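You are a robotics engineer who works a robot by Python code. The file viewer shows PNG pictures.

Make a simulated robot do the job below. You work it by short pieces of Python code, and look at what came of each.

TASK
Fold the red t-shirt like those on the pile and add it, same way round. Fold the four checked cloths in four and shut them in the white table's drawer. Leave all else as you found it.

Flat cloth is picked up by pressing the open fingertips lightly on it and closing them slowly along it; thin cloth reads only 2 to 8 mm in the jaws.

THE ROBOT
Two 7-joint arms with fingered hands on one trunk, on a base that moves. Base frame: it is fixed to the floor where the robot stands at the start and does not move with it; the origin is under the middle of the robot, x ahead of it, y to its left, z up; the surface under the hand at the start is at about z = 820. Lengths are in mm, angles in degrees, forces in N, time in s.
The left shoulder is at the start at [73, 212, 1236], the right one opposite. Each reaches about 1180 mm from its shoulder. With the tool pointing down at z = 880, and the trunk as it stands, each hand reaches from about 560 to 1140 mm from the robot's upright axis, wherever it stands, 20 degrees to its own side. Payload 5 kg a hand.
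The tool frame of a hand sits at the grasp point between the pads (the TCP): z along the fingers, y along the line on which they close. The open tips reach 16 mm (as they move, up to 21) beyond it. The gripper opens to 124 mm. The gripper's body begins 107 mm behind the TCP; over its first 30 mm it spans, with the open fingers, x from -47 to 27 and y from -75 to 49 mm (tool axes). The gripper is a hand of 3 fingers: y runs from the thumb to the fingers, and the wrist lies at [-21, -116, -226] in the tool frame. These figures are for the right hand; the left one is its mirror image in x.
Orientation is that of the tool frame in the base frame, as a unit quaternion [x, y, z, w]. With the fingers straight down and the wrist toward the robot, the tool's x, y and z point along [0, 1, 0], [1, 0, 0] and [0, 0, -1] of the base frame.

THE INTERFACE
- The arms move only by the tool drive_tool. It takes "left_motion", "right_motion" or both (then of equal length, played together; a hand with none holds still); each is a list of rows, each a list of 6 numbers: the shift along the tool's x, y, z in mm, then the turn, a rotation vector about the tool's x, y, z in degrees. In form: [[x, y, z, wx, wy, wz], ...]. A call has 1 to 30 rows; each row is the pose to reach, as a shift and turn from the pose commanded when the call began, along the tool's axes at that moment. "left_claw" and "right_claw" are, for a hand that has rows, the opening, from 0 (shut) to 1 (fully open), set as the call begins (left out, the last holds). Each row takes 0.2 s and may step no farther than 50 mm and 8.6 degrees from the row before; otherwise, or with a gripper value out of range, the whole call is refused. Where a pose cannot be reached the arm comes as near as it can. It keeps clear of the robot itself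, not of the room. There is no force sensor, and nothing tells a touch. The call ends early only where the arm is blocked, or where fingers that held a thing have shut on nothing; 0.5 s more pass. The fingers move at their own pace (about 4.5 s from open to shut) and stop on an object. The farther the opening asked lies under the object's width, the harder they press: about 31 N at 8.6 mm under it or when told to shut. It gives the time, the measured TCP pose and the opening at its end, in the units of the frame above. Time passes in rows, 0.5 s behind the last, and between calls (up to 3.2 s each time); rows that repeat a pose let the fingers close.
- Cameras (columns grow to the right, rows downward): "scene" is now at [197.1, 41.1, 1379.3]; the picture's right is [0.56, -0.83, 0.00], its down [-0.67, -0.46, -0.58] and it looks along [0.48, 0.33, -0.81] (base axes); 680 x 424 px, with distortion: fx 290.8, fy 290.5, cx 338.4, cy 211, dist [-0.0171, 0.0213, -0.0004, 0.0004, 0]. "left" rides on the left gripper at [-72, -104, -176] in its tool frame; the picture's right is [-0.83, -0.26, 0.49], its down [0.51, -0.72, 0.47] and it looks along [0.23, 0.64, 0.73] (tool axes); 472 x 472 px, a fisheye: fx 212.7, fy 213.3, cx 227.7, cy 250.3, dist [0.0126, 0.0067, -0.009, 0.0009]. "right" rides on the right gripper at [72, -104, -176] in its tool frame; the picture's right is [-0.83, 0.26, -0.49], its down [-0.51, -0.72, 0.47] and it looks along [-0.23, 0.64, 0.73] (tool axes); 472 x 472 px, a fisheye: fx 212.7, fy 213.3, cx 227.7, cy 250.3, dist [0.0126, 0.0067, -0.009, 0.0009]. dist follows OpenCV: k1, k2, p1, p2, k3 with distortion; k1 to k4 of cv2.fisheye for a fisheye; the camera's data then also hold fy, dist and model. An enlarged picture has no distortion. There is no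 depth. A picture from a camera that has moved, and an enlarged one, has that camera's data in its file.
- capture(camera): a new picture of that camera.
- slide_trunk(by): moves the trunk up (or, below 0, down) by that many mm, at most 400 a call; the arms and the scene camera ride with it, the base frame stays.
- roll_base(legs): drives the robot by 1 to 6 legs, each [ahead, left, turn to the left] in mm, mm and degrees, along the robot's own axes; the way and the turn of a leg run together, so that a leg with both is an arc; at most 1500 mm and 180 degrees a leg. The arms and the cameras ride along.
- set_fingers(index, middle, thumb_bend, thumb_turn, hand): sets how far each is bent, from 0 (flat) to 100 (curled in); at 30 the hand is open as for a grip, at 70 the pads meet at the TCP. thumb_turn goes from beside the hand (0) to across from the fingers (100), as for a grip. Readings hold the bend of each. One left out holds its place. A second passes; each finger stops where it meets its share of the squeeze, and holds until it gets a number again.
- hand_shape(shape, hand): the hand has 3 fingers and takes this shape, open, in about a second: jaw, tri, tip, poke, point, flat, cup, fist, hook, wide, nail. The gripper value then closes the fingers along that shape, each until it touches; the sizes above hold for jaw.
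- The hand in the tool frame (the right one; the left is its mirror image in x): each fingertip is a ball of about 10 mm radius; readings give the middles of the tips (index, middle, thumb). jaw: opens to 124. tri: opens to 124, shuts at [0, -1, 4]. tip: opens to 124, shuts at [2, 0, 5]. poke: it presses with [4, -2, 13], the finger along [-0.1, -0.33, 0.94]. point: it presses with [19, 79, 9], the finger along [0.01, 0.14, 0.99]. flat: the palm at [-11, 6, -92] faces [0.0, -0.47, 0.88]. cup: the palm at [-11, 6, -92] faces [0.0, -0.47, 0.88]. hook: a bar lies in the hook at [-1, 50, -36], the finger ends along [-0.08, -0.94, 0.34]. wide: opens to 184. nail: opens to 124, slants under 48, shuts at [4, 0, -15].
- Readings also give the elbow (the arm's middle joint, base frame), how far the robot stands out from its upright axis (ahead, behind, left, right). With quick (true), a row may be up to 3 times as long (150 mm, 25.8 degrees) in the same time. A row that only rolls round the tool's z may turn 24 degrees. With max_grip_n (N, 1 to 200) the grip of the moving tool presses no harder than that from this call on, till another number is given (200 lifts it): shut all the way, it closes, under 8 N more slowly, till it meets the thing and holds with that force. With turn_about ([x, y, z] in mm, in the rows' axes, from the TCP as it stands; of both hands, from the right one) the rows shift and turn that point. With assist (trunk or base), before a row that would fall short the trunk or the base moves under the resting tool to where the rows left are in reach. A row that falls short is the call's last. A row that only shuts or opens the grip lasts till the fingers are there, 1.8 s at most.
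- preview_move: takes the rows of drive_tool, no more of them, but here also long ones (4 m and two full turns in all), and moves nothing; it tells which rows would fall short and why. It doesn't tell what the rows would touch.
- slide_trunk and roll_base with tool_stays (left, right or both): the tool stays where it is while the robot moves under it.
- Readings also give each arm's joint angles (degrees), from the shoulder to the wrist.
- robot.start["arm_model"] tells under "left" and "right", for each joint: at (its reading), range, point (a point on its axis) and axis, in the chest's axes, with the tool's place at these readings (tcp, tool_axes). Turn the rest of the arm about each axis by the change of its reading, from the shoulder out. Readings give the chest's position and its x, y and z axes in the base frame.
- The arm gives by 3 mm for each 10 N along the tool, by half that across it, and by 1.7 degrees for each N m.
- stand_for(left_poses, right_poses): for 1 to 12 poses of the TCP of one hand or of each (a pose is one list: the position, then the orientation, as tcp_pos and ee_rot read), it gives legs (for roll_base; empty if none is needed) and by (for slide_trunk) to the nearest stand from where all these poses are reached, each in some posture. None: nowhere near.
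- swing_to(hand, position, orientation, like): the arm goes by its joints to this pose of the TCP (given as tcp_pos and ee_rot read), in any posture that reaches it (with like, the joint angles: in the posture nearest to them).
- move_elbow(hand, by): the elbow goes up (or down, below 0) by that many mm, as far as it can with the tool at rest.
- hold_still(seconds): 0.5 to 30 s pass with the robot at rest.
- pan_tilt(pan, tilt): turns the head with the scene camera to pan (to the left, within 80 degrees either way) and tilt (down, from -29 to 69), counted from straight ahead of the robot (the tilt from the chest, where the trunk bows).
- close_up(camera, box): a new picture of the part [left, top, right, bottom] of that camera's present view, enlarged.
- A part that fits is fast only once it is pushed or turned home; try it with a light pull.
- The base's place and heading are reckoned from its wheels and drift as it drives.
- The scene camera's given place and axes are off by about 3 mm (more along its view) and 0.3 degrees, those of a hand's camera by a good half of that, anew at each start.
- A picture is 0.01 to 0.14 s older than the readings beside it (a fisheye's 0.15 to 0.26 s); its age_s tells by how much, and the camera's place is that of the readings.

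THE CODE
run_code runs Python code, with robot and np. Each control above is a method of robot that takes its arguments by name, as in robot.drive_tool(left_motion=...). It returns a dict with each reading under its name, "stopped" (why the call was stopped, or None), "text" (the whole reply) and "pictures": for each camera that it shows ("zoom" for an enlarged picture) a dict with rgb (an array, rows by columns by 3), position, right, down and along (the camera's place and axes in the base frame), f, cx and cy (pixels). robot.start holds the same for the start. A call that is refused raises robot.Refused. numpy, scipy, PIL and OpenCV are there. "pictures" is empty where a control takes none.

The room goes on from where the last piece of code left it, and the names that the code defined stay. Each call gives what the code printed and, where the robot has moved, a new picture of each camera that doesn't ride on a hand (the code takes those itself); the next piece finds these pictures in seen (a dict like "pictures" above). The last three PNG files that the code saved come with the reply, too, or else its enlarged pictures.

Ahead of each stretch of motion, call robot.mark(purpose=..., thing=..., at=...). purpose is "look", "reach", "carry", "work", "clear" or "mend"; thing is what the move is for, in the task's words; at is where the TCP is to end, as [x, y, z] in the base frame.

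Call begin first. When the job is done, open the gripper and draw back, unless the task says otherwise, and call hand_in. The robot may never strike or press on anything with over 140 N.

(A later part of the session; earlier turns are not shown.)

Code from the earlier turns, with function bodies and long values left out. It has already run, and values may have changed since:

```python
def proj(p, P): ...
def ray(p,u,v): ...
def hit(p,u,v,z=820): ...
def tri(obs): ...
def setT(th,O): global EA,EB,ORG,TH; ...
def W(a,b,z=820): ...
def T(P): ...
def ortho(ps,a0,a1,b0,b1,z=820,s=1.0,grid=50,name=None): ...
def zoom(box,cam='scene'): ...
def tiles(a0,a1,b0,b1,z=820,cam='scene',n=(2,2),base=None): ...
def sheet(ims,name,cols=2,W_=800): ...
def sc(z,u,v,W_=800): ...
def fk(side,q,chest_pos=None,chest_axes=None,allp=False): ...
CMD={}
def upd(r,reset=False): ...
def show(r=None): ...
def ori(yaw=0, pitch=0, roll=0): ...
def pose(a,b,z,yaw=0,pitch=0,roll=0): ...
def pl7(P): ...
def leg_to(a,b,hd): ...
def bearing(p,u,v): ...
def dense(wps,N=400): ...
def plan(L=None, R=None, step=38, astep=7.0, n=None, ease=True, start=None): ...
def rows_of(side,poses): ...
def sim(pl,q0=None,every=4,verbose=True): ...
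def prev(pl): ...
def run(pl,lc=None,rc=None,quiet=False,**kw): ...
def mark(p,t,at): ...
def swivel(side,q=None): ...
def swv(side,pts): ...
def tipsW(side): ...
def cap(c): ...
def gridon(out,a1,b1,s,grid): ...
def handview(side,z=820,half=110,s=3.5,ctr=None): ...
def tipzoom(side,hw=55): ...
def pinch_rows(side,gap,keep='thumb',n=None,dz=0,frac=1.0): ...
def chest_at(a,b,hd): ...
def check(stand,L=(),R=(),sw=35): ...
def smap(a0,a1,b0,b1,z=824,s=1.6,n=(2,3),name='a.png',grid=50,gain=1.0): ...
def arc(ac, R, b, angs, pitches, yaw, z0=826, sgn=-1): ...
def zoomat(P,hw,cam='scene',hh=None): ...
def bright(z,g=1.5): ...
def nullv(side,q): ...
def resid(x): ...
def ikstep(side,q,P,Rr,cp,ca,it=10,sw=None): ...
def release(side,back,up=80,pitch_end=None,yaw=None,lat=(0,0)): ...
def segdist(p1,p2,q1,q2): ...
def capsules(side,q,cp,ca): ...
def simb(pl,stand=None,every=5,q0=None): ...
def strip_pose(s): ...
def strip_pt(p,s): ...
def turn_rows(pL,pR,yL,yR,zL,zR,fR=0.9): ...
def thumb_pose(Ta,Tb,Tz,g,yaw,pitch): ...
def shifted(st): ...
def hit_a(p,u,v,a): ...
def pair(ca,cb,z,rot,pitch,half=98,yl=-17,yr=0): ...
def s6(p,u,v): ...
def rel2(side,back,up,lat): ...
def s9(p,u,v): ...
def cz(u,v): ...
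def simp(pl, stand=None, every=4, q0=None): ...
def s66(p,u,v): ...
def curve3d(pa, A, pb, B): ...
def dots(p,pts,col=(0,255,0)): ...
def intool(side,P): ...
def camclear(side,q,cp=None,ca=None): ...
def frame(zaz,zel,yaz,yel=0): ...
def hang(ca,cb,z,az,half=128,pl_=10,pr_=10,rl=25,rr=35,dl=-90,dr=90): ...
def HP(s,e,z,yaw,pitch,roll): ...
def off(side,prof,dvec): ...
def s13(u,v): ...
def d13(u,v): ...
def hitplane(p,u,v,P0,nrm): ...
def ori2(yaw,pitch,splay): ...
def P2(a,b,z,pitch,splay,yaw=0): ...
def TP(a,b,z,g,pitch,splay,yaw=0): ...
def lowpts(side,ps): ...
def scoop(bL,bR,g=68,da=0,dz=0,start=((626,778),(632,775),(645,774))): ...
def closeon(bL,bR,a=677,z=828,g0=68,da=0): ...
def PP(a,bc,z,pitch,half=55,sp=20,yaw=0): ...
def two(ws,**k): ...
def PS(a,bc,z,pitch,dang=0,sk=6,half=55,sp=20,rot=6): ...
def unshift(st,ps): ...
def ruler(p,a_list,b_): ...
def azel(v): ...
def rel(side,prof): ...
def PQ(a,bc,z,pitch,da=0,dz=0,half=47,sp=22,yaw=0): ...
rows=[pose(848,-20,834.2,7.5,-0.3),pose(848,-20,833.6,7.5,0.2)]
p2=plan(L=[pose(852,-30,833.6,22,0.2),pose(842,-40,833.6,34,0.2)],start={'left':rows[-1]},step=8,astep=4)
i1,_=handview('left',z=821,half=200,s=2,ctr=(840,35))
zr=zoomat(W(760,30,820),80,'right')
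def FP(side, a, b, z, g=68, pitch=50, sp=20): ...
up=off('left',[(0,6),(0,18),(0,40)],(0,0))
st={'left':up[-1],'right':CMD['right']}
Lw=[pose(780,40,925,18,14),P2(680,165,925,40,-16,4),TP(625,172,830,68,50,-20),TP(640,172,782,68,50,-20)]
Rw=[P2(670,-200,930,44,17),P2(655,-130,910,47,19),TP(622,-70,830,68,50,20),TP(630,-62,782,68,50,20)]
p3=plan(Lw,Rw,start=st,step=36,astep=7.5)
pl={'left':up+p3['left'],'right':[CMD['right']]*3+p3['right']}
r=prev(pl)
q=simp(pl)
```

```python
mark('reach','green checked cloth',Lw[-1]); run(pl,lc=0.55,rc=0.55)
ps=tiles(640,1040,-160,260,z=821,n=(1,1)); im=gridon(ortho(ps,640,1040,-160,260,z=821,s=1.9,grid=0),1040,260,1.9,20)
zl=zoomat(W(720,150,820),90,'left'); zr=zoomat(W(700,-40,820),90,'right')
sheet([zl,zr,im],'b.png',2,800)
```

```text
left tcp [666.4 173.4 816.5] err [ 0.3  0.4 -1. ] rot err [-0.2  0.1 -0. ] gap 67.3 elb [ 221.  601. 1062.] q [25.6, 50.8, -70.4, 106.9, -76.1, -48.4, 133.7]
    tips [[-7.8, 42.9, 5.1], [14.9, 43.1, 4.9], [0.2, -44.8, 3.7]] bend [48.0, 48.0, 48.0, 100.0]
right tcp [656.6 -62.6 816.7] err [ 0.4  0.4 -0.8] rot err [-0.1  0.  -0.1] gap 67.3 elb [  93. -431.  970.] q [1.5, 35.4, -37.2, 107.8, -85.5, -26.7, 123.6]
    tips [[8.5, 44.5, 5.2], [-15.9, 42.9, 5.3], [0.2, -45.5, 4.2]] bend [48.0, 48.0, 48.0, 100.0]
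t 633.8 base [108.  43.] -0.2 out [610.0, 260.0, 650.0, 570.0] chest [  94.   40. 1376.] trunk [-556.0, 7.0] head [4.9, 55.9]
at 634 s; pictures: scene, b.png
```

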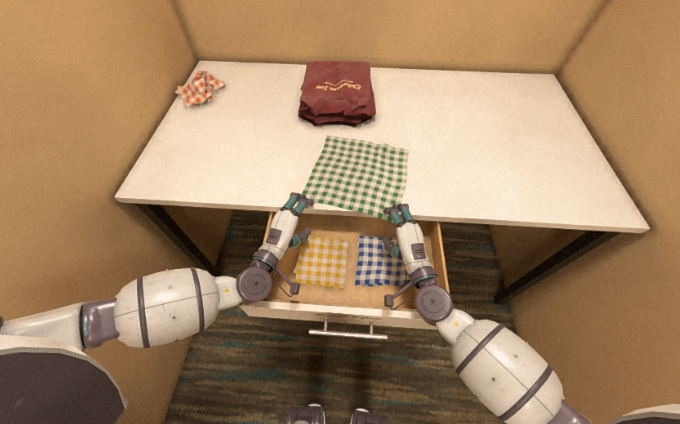

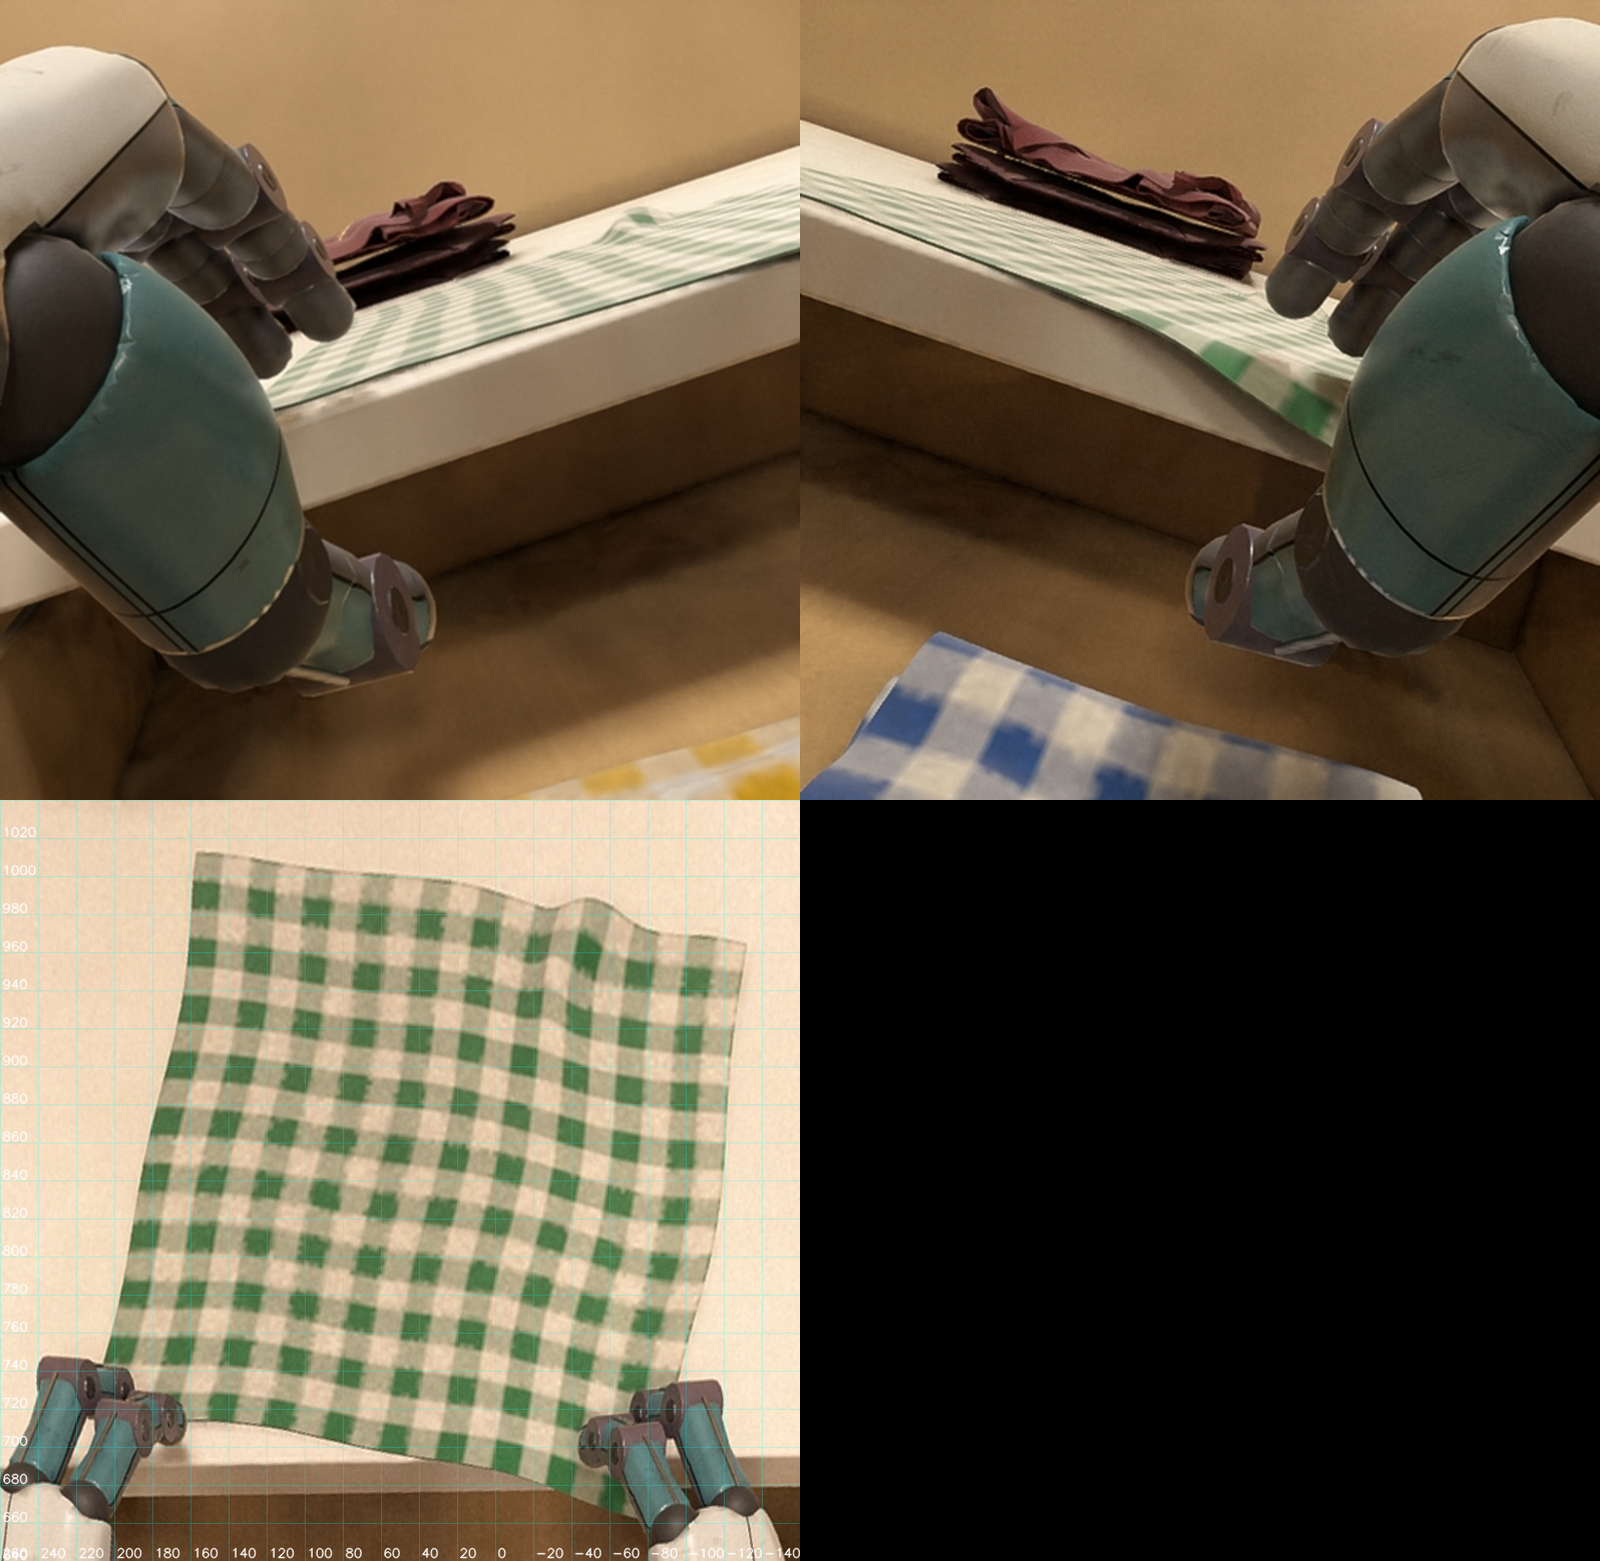

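```python
Lr=[FP('left',*p) for p in [(716,187,842),(735,187,839),(754,186,838),(764,186,835),(765,186,831),(765,186,828.5),(761,186,828.3),(752,187,828.3),(741,188,828.3),(729,189,828.3),(718,189,828.3),(710,190,828.3),(706,190,828.3)]]
Rr_=[FP('right',*p) for p in [(697,-76,842),(703,-75,839),(709,-74,837),(712,-74,834),(712,-74,831),(712,-74,828.8)]+[(712,-74,828.6)]*7]
pl={'left':Lr,'right':Rr_}; r=prev(pl); q=simp(pl); print(lowpts('left',Lr[-1]),lowpts('right',Rr_[-1]))
if 'every row' in r['text']:
    mark('work','green checked cloth',Lr[-1]); run(pl)
    zs=zoomat(W(690,60,815),75); zl=zoomat(W(690,165,810),80,'left'); zr=zoomat(W(690,-50,810),80,'right')
    zl2=zoomat(W(690,-60,810),40,'left'); zr2=zoomat(W(690,175,810),40,'right')
    sheet([zl,zr,zr2,zl2,zs],'b.png',2,800)
```

```text
preview: every row is in reach
left plain: elbow end [ 222.  597. 1057.] b range 577.0 597.0 z min 1049.0 q [ 26.  50. -71. 104. -78. -48. 136.] e 0.0
right plain: elbow end [ 109. -421.  963.] b range -430.0 -421.0 z min 963.0 q [  4.  34. -38. 104. -88. -26. 127.] e 0.0
{'wrist': array([438., 274., 844.]), 'cam': array([458., 170., 843.]), 'body': array([552., 223., 811.])} {'wrist': array([ 444., -158.,  844.]), 'cam': array([464., -54., 844.]), 'body': array([ 558., -107.,  812.])}
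left tcp [671.1 177.3 802.9] err [1.  0.1 1.9] rot err [-0.4  0.2  0.1] gap 68.0 elb [ 223.  595. 1057.] q [25.6, 49.8, -70.8, 104.1, -78.3, -48.4, 136.3]
    tips [[-7.8, 42.9, 5.1], [15.1, 44.0, 5.0], [0.2, -44.8, 3.7]] bend [48.0, 48.0, 48.0, 100.0]
right tcp [677.1 -61.4 804.4] err [ 1.  -0.3  3.1] rot err [-0.7  0.  -0.4] gap 69.2 elb [ 109. -421.  964.] q [3.9, 34.0, -38.0, 103.7, -89.3, -26.3, 127.8]
    tips [[8.5, 44.5, 5.2], [-15.2, 45.2, 4.7], [0.2, -45.5, 4.2]] bend [48.0, 47.0, 48.0, 100.0]
t 636.8 base [108.  43.] -0.2 out [630.0, 260.0, 640.0, 560.0] chest [  93.   40. 1376.] trunk [-556.0, 7.0] head [4.9, 55.9]
at 637 s; pictures: scene
```

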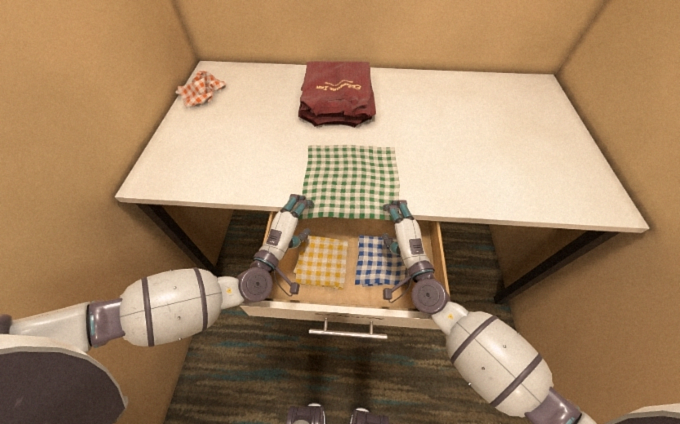

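```python
sheet([zl,zr,zr2,zl2],'b.png',2,700); sheet([zs],'a.png',1,900)
```

```text
at 637 s; pictures: b.png, a.png
```

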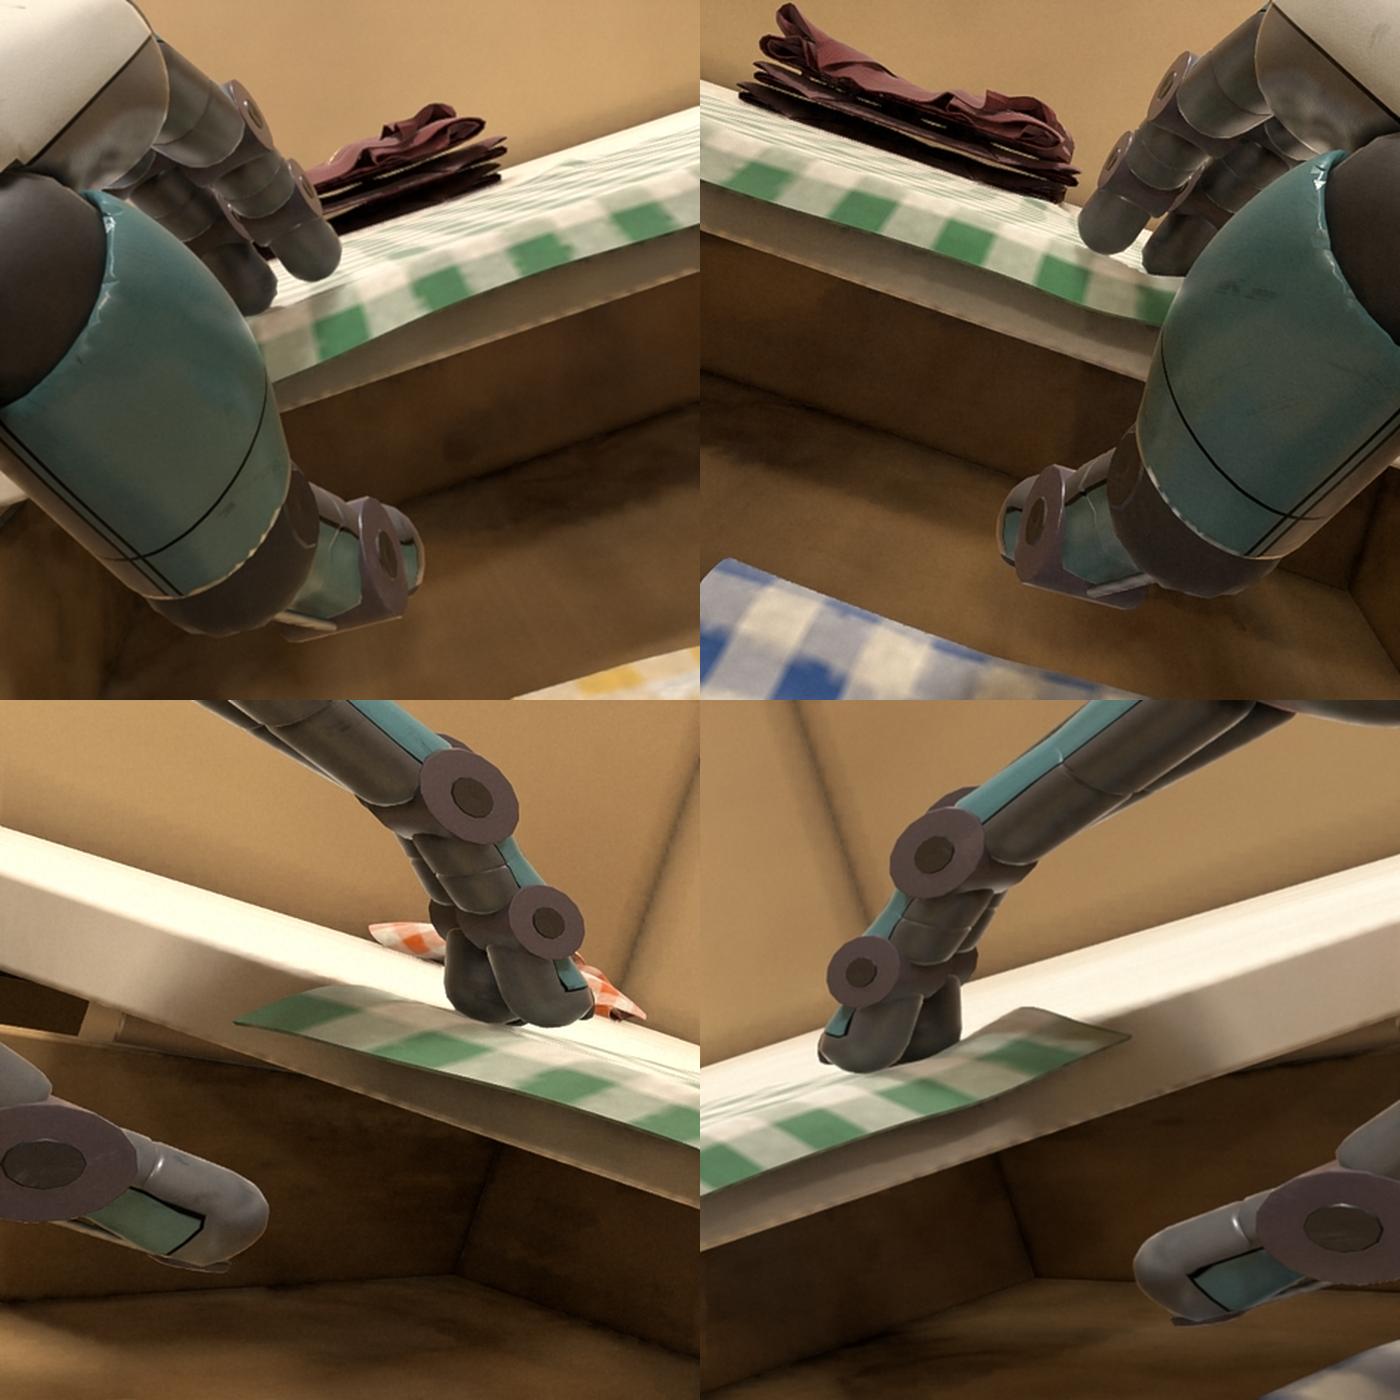

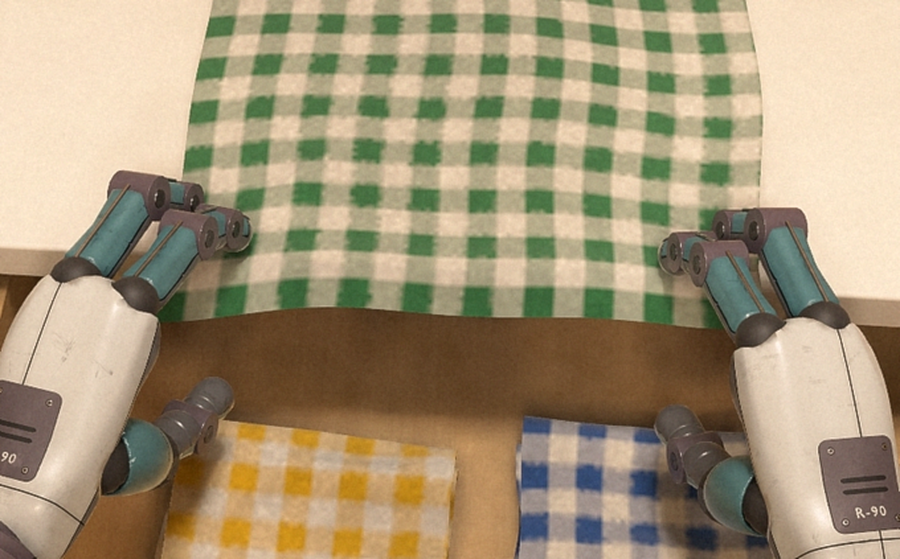

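```python
print(T(hit(*sc(zs,183,165,900),822)).round(),T(hit(*sc(zs,760,205,900),822)).round())
print('sq2',T(tri([sc(zl,318,363,700),sc(zs,215,318,900)])[0]).round(),T(tri([sc(zl,368,338,700),sc(zs,245,315,900)])[0]).round())
print('sq9',T(tri([sc(zr,385,312,700),sc(zs,672,324,900)])[0]).round(),T(tri([sc(zr,335,287,700),sc(zs,645,322,900)])[0]).round())
print('corners',hit_a(*sc(zr2,233,322,700),668).round(),hit_a(*sc(zl2,432,338,700),672).round())
print([T(t).round() for t in tipsW('left')],[T(t).round() for t in tipsW('right')])
```

```text
[747. 205. 822.] [747. -92. 822.]
sq2 [665. 176. 806.] [667. 161. 808.]
sq9 [675. -51. 816.] [674. -37. 818.]
corners [668. 207. 812.] [672. -84. 811.]
[array([700., 168., 835.]), array([707., 190., 831.]), array([645., 176., 766.])] [array([707., -52., 838.]), array([713., -74., 833.]), array([651., -60., 767.])]
at 637 s; pictures: none, as the robot has not moved
```

```python
pL=[(647,771),(656,777),(669,781),(680,785),(683,792),(682,801),(681,810),(681,819),(681,827)]
pR=[(653,772),(662,778),(674,783),(684,788),(687,796),(687,804),(686,812),(686,820),(686,828)]
pl={'left':[TP(a,176+5*min(1,i/3),z,68,50,-20) for i,(a,z) in enumerate(pL)],'right':[TP(a,-60-6*min(1,i/3),z,68,50,20) for i,(a,z) in enumerate(pR)]}
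mark('reach','green checked cloth',pl['right'][-1]); run(pl)
zs=zoomat(W(690,60,815),75); zl2=zoomat(W(685,-66,830),35,'left'); zr2=zoomat(W(685,181,830),35,'right')
sheet([zr2,zl2,zs],'b.png',2,700)
```

```text
left tcp [708.  182.3 862.4] err [ 0.9  0.2 -0.1] rot err [-0.2  0.1 -0. ] gap 67.6 elb [ 240.  610. 1080.] q [29.5, 52.3, -68.4, 109.0, -69.2, -45.0, 130.0]
    tips [[-7.8, 42.9, 5.1], [15.5, 44.3, 5.0], [0.2, -44.8, 3.7]] bend [48.0, 48.0, 48.0, 100.0]
right tcp [712.9 -67.1 863. ] err [ 0.8 -0.1 -0.5] rot err [-0.1 -0.  -0. ] gap 68.4 elb [ 138. -435.  973.] q [7.8, 36.0, -36.7, 108.7, -69.9, -24.8, 111.6]
    tips [[8.5, 44.5, 5.2], [-15.9, 43.9, 5.6], [0.2, -45.5, 4.2]] bend [48.0, 48.0, 48.0, 100.0]
t 639.0 base [108.  43.] -0.2 out [660.0, 260.0, 660.0, 570.0] chest [  93.   40. 1376.] trunk [-556.0, 7.0] head [4.9, 55.9]
at 639 s; pictures: scene, b.png
```

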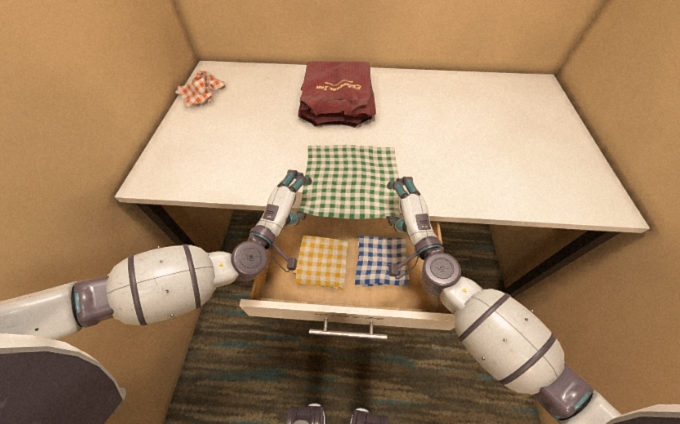

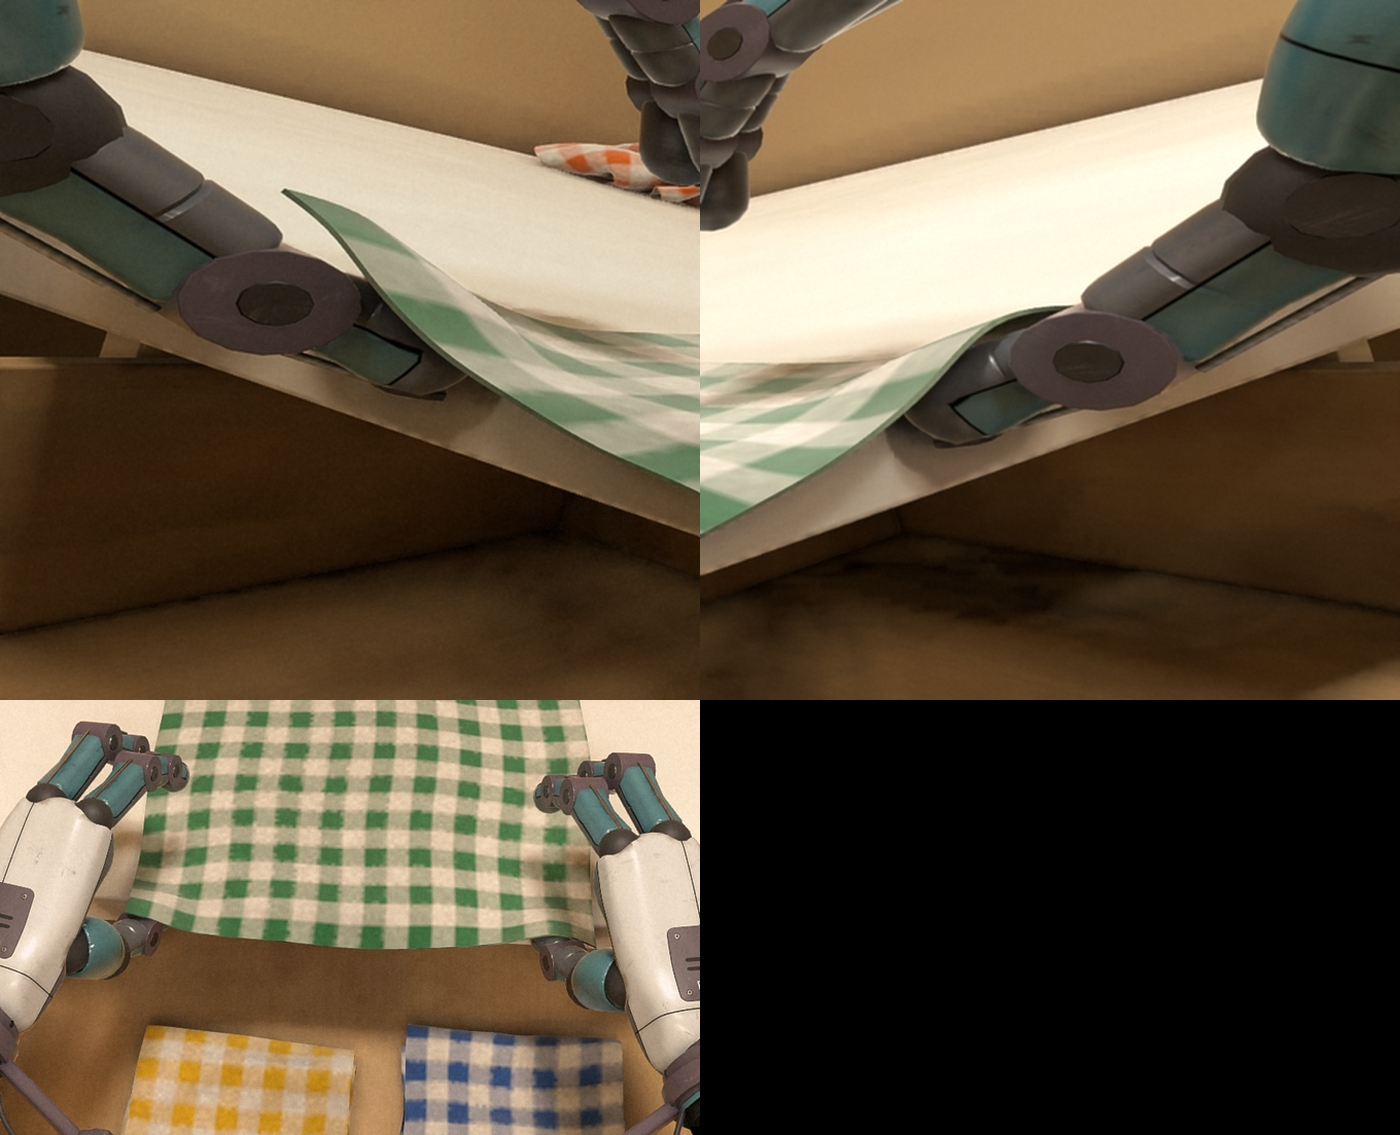

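```python
gs=[max(0,68-5.4*(i+1)) for i in range(15)]
pl={'left':[TP(681+3*min(1,(i+1)/6),181,827+0.2*i,gg,50-5*min(1,(i+1)/10),-20) for i,gg in enumerate(gs)],
    'right':[TP(686+4*min(1,(i+1)/6),-66,828+0.25*i,gg,50-5*min(1,(i+1)/10),20) for i,gg in enumerate(gs)]}
run(pl,lc=0,rc=0)
zs=zoomat(W(690,60,815),75); zl2=zoomat(W(690,-66,835),35,'left'); zr2=zoomat(W(690,181,835),35,'right')
sheet([zr2,zl2,zs],'b.png',2,700)
H=124; bc=50
ws=[PQ(720,56,900,43,half=H,sp=20),PQ(745,52,1020,38,half=H+1,sp=20),PQ(745,bc,1130,33,half=H+2,sp=20),PQ(732,bc,1108,32,half=H+2,sp=20)]
pl=two(ws[:3],step=32); r=prev(pl); q=simp(pl); print([camclear(s,q[s]) for s in q])
```

```text
left tcp [688.9 182.2 838. ] err [-0.2  0.2 -0.9] rot err [-0.1  0.1 -0.1] gap 0.0 elb [ 236.  613. 1082.] q [29.2, 53.0, -69.8, 109.9, -64.1, -44.4, 127.9]
    tips [[-8.5, 4.6, 5.6], [16.0, 0.9, 4.0], [-0.2, -9.3, 3.9]] bend [68.0, 72.0, 70.0, 100.0]
right tcp [694.8 -67.5 841.2] err [-0.3 -0.4  0.6] rot err [-0.   0.1 -0.1] gap 0.0 elb [ 138. -448.  982.] q [7.9, 38.0, -38.9, 109.8, -60.5, -26.5, 105.7]
    tips [[9.5, 3.0, 4.1], [-15.8, 1.6, 4.6], [0.7, -10.9, 4.0]] bend [70.0, 72.0, 70.0, 100.0]
t 642.5 base [108.  43.] -0.2 out [620.0, 260.0, 660.0, 580.0] chest [  93.   40. 1376.] trunk [-556.0, 7.0] head [4.9, 55.9]
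preview: every row is in reach
left plain: elbow end [ 323.  661. 1238.] b range 615.0 661.0 z min 1086.0 q [ 63.  63. -69. 131.   5. -52.  91.] e 0.0
right plain: elbow end [ 314. -545. 1148.] b range -545.0 -453.0 z min 985.0 q [ 46.  54. -49. 132.   8. -56.  76.] e 0.0
[(106, 0), (106, 0)]
at 643 s; pictures: scene, b.png
```

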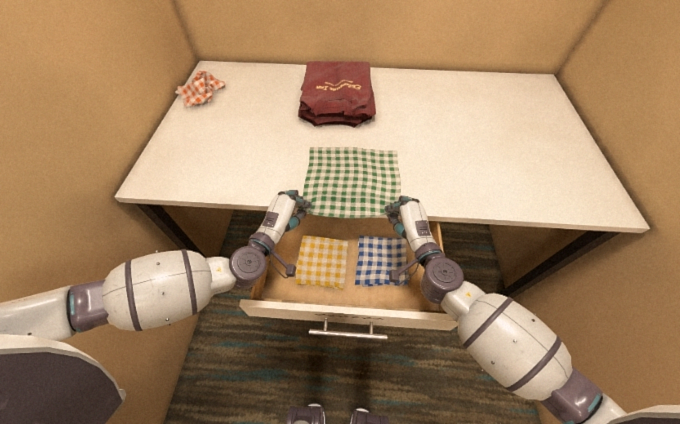

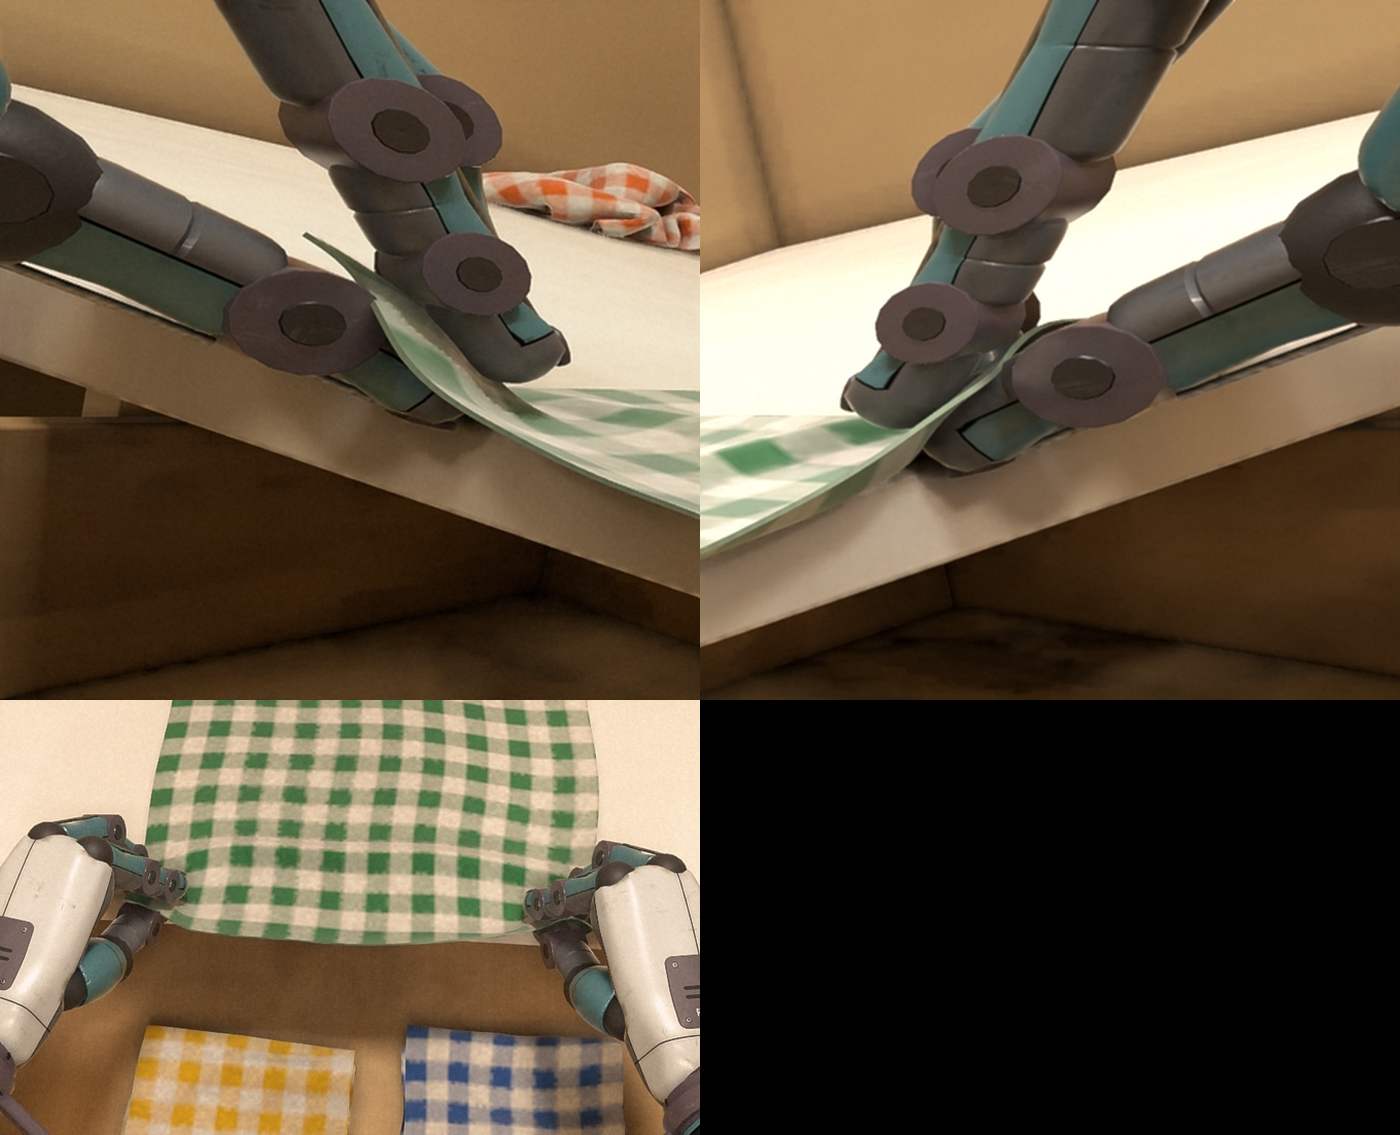

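```python
H=124; bc=5
ws=[PQ(715,50,900,43,half=H,sp=20),PQ(750,25,1020,38,half=H,sp=20),PQ(760,bc,1110,34,half=H,sp=20),PQ(745,bc,1140,33,half=H,sp=20)]
pl=two(ws,step=30); r=prev(pl); q=simp(pl)
if 'every row' in r['text']:
    mark('work','green checked cloth',ws[-1][1]); run(pl)
    zs=zoomat(W(745,5,1000),130); zl=zoomat(W(745,5,980),120,'left'); zr=zoomat(W(745,5,980),120,'right')
    sheet([zl,zr,zs],'b.png',2,700)
```

```text
preview: every row is in reach
left plain: elbow end [ 361.  632. 1217.] b range 615.0 632.0 z min 1086.0 q [ 64.  56. -69. 132.   5. -58.  89.] e 0.0
right plain: elbow end [ 288. -578. 1186.] b range -578.0 -453.0 z min 985.0 q [ 46.  61. -48. 132.  11. -51.  78.] e 0.0
left tcp [ 745.8  129.7 1138.9] err [ 0.8  0.7 -1.1] rot err [-0. -0. -0.] gap 0.0 elb [ 362.  633. 1219.] q [64.3, 56.5, -69.8, 131.8, 4.8, -58.4, 89.5]
    tips [[-8.5, 4.6, 5.6], [16.0, 0.9, 4.0], [-0.2, -9.3, 3.9]] bend [68.0, 72.0, 70.0, 100.0]
right tcp [ 745.2 -117.7 1140.4] err [0.2 1.3 0.4] rot err [ 0.1 -0.1  0.1] gap 0.0 elb [ 289. -577. 1185.] q [46.3, 60.9, -48.3, 131.8, 11.3, -51.2, 77.9]
    tips [[9.1, 3.7, 4.8], [-15.8, 1.1, 3.7], [0.7, -11.3, 5.4]] bend [70.0, 72.0, 70.0, 100.0]
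t 647.7 base [108.  43.] -0.2 out [680.0, 260.0, 680.0, 710.0] chest [  94.   40. 1376.] trunk [-556.0, 7.0] head [4.9, 55.9]
at 648 s; pictures: scene, b.png
```

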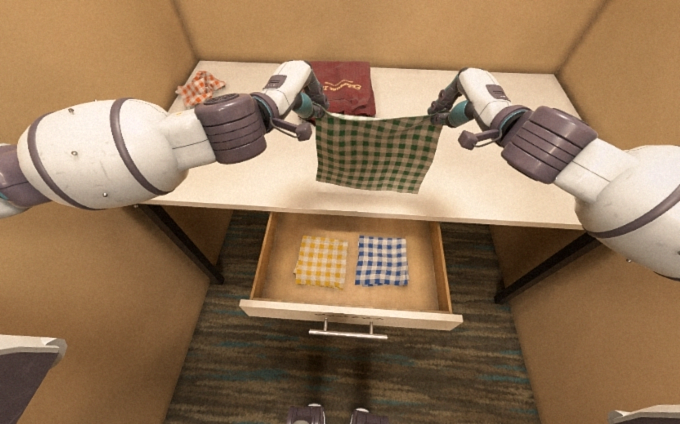

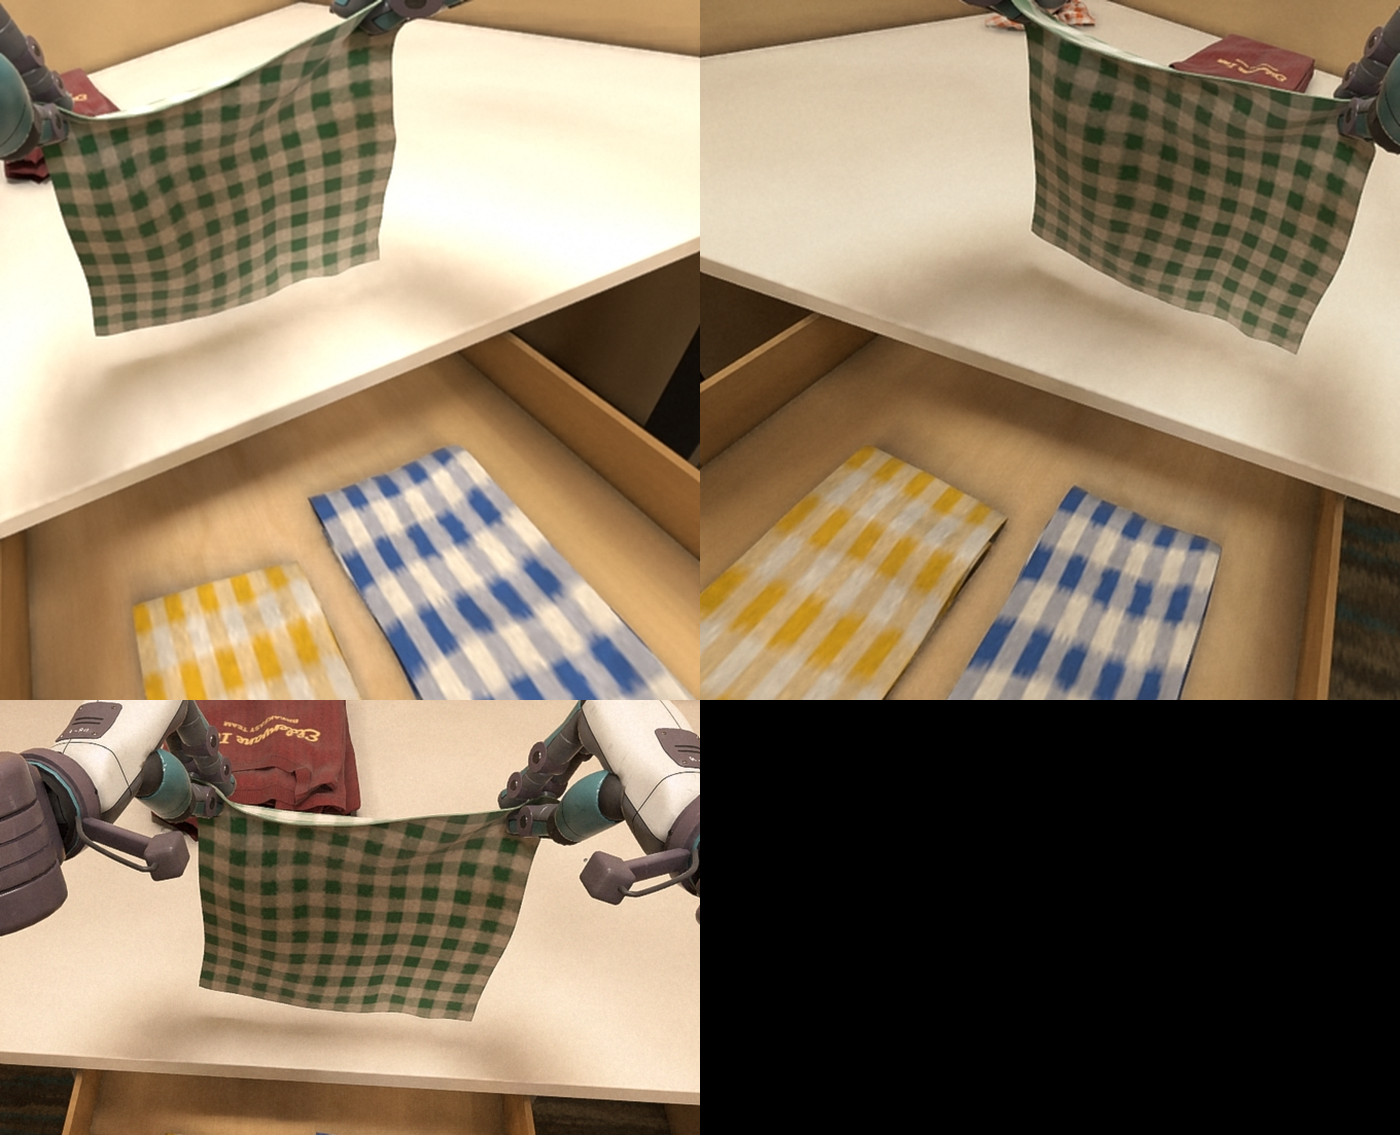

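```python
H=126
ws=[PQ(730,bc,1110,32,half=H,sp=20),PQ(768,bc,1088,29,half=H,sp=20),PQ(818,bc,1048,25,half=H,sp=20),PQ(897,bc,975,19,half=H,sp=20)]
pl=two(ws,step=22); r=prev(pl)
if 'every row' in r['text']:
    run(pl)
    i1,_=handview('left',z=822,half=130,s=3,ctr=(800,65)); i2,_=handview('right',z=822,half=130,s=3,ctr=(800,-55))
    sheet([i1,i2],'b.png',2,800)
```

```text
preview: every row is in reach
left tcp [897.4 131.5 974.5] err [ 0.4  0.5 -0.5] rot err [-0.2 -0.1  0.2] gap 0.0 elb [ 429.  558. 1184.] q [66.2, 43.9, -75.8, 98.5, 18.5, -40.8, 80.9]
    tips [[-8.5, 4.6, 5.6], [16.0, 0.9, 4.0], [1.4, -8.8, 4.1]] bend [68.0, 72.0, 70.0, 100.0]
right tcp [ 897.  -120.5  975.3] err [0.  0.5 0.3] rot err [ 0.  -0.2 -0.3] gap 0.0 elb [ 379. -499. 1145.] q [54.8, 46.8, -59.3, 98.4, 26.5, -39.4, 63.8]
    tips [[8.1, 4.5, 5.1], [-15.8, 1.1, 3.7], [-0.2, -10.8, 4.5]] bend [69.0, 72.0, 70.0, 100.0]
t 652.4 base [108.  43.] -0.2 out [840.0, 260.0, 610.0, 640.0] chest [  93.   40. 1376.] trunk [-556.0, 7.0] head [4.9, 55.9]
at 653 s; pictures: scene, b.png
```

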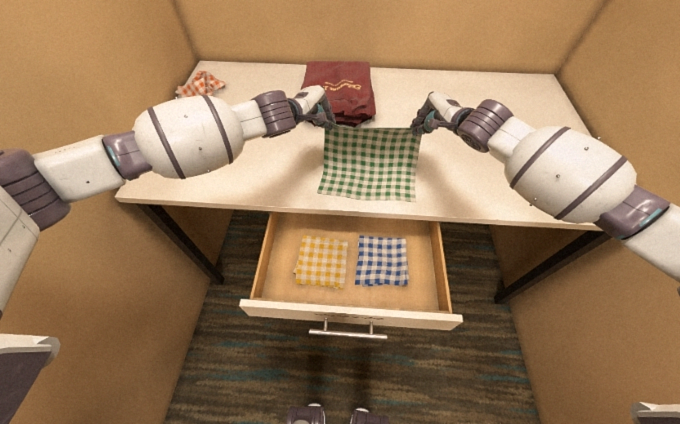

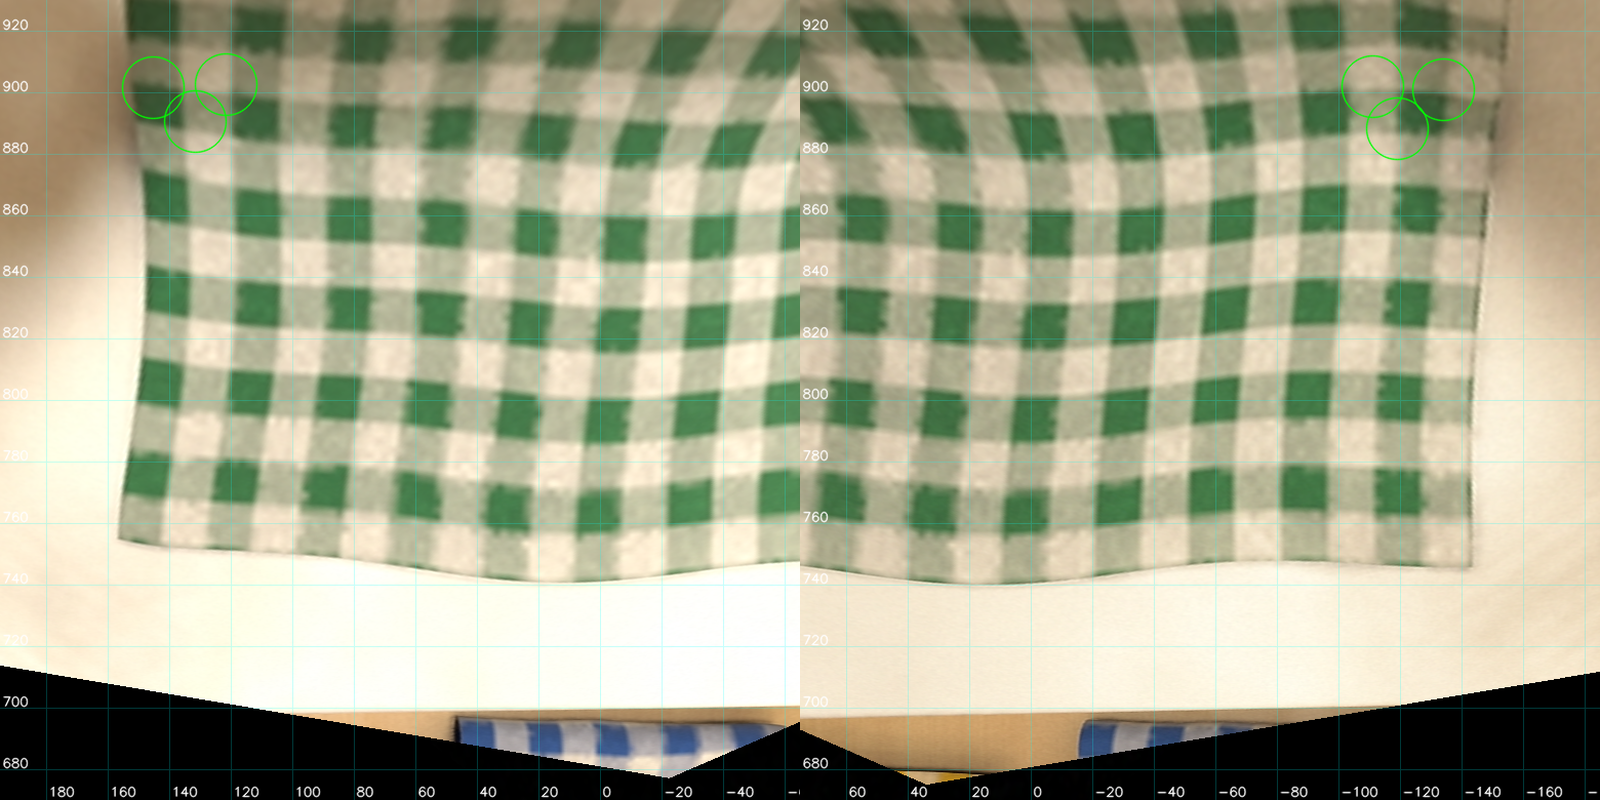

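```python
bc=7
ws=[PQ(866,bc,950,19,1,half=H,sp=20),PQ(826,bc,906,19,2,half=H,sp=20),PQ(800,bc,869,19,3,half=H,sp=20),PQ(789,bc,849,19,4,half=H,sp=20)]
pl=two(ws,step=20); r=prev(pl)
if 'every row' in r['text']:
    run(pl)
    ps=tiles(680,1000,-200,220,z=824,n=(1,1)); im=gridon(ortho(ps,680,1000,-200,220,z=824,s=1.9,grid=0),1000,220,1.9,20)
    zl=zoomat(W(790,60,830),110,'left'); zr=zoomat(W(790,-50,830),110,'right')
    sheet([zl,zr,im],'b.png',2,800)
```

```text
preview: every row is in reach
left tcp [793.4 132.9 848.1] err [ 0.4 -0.1 -0.9] rot err [ 0.1 -0.2 -0. ] gap 0.0 elb [ 358.  573. 1114.] q [50.4, 46.1, -74.1, 103.7, -1.4, -39.9, 91.8]
    tips [[-8.5, 4.6, 5.6], [16.0, 0.9, 4.0], [1.4, -8.8, 4.1]] bend [68.0, 72.0, 70.0, 100.0]
right tcp [ 785.5 -118.2  849. ] err [0.5 0.8 0. ] rot err [-0.1 -0.2 -0. ] gap 0.0 elb [ 288. -510. 1081.] q [35.8, 48.5, -54.9, 104.8, 6.1, -35.4, 75.0]
    tips [[8.1, 4.5, 5.1], [-15.8, 1.1, 3.7], [-0.2, -10.8, 4.5]] bend [69.0, 72.0, 70.0, 100.0]
t 656.5 base [108.  43.] -0.2 out [730.0, 260.0, 620.0, 650.0] chest [  94.   40. 1376.] trunk [-556.0, 7.0] head [4.9, 55.9]
at 657 s; pictures: scene, b.png
```

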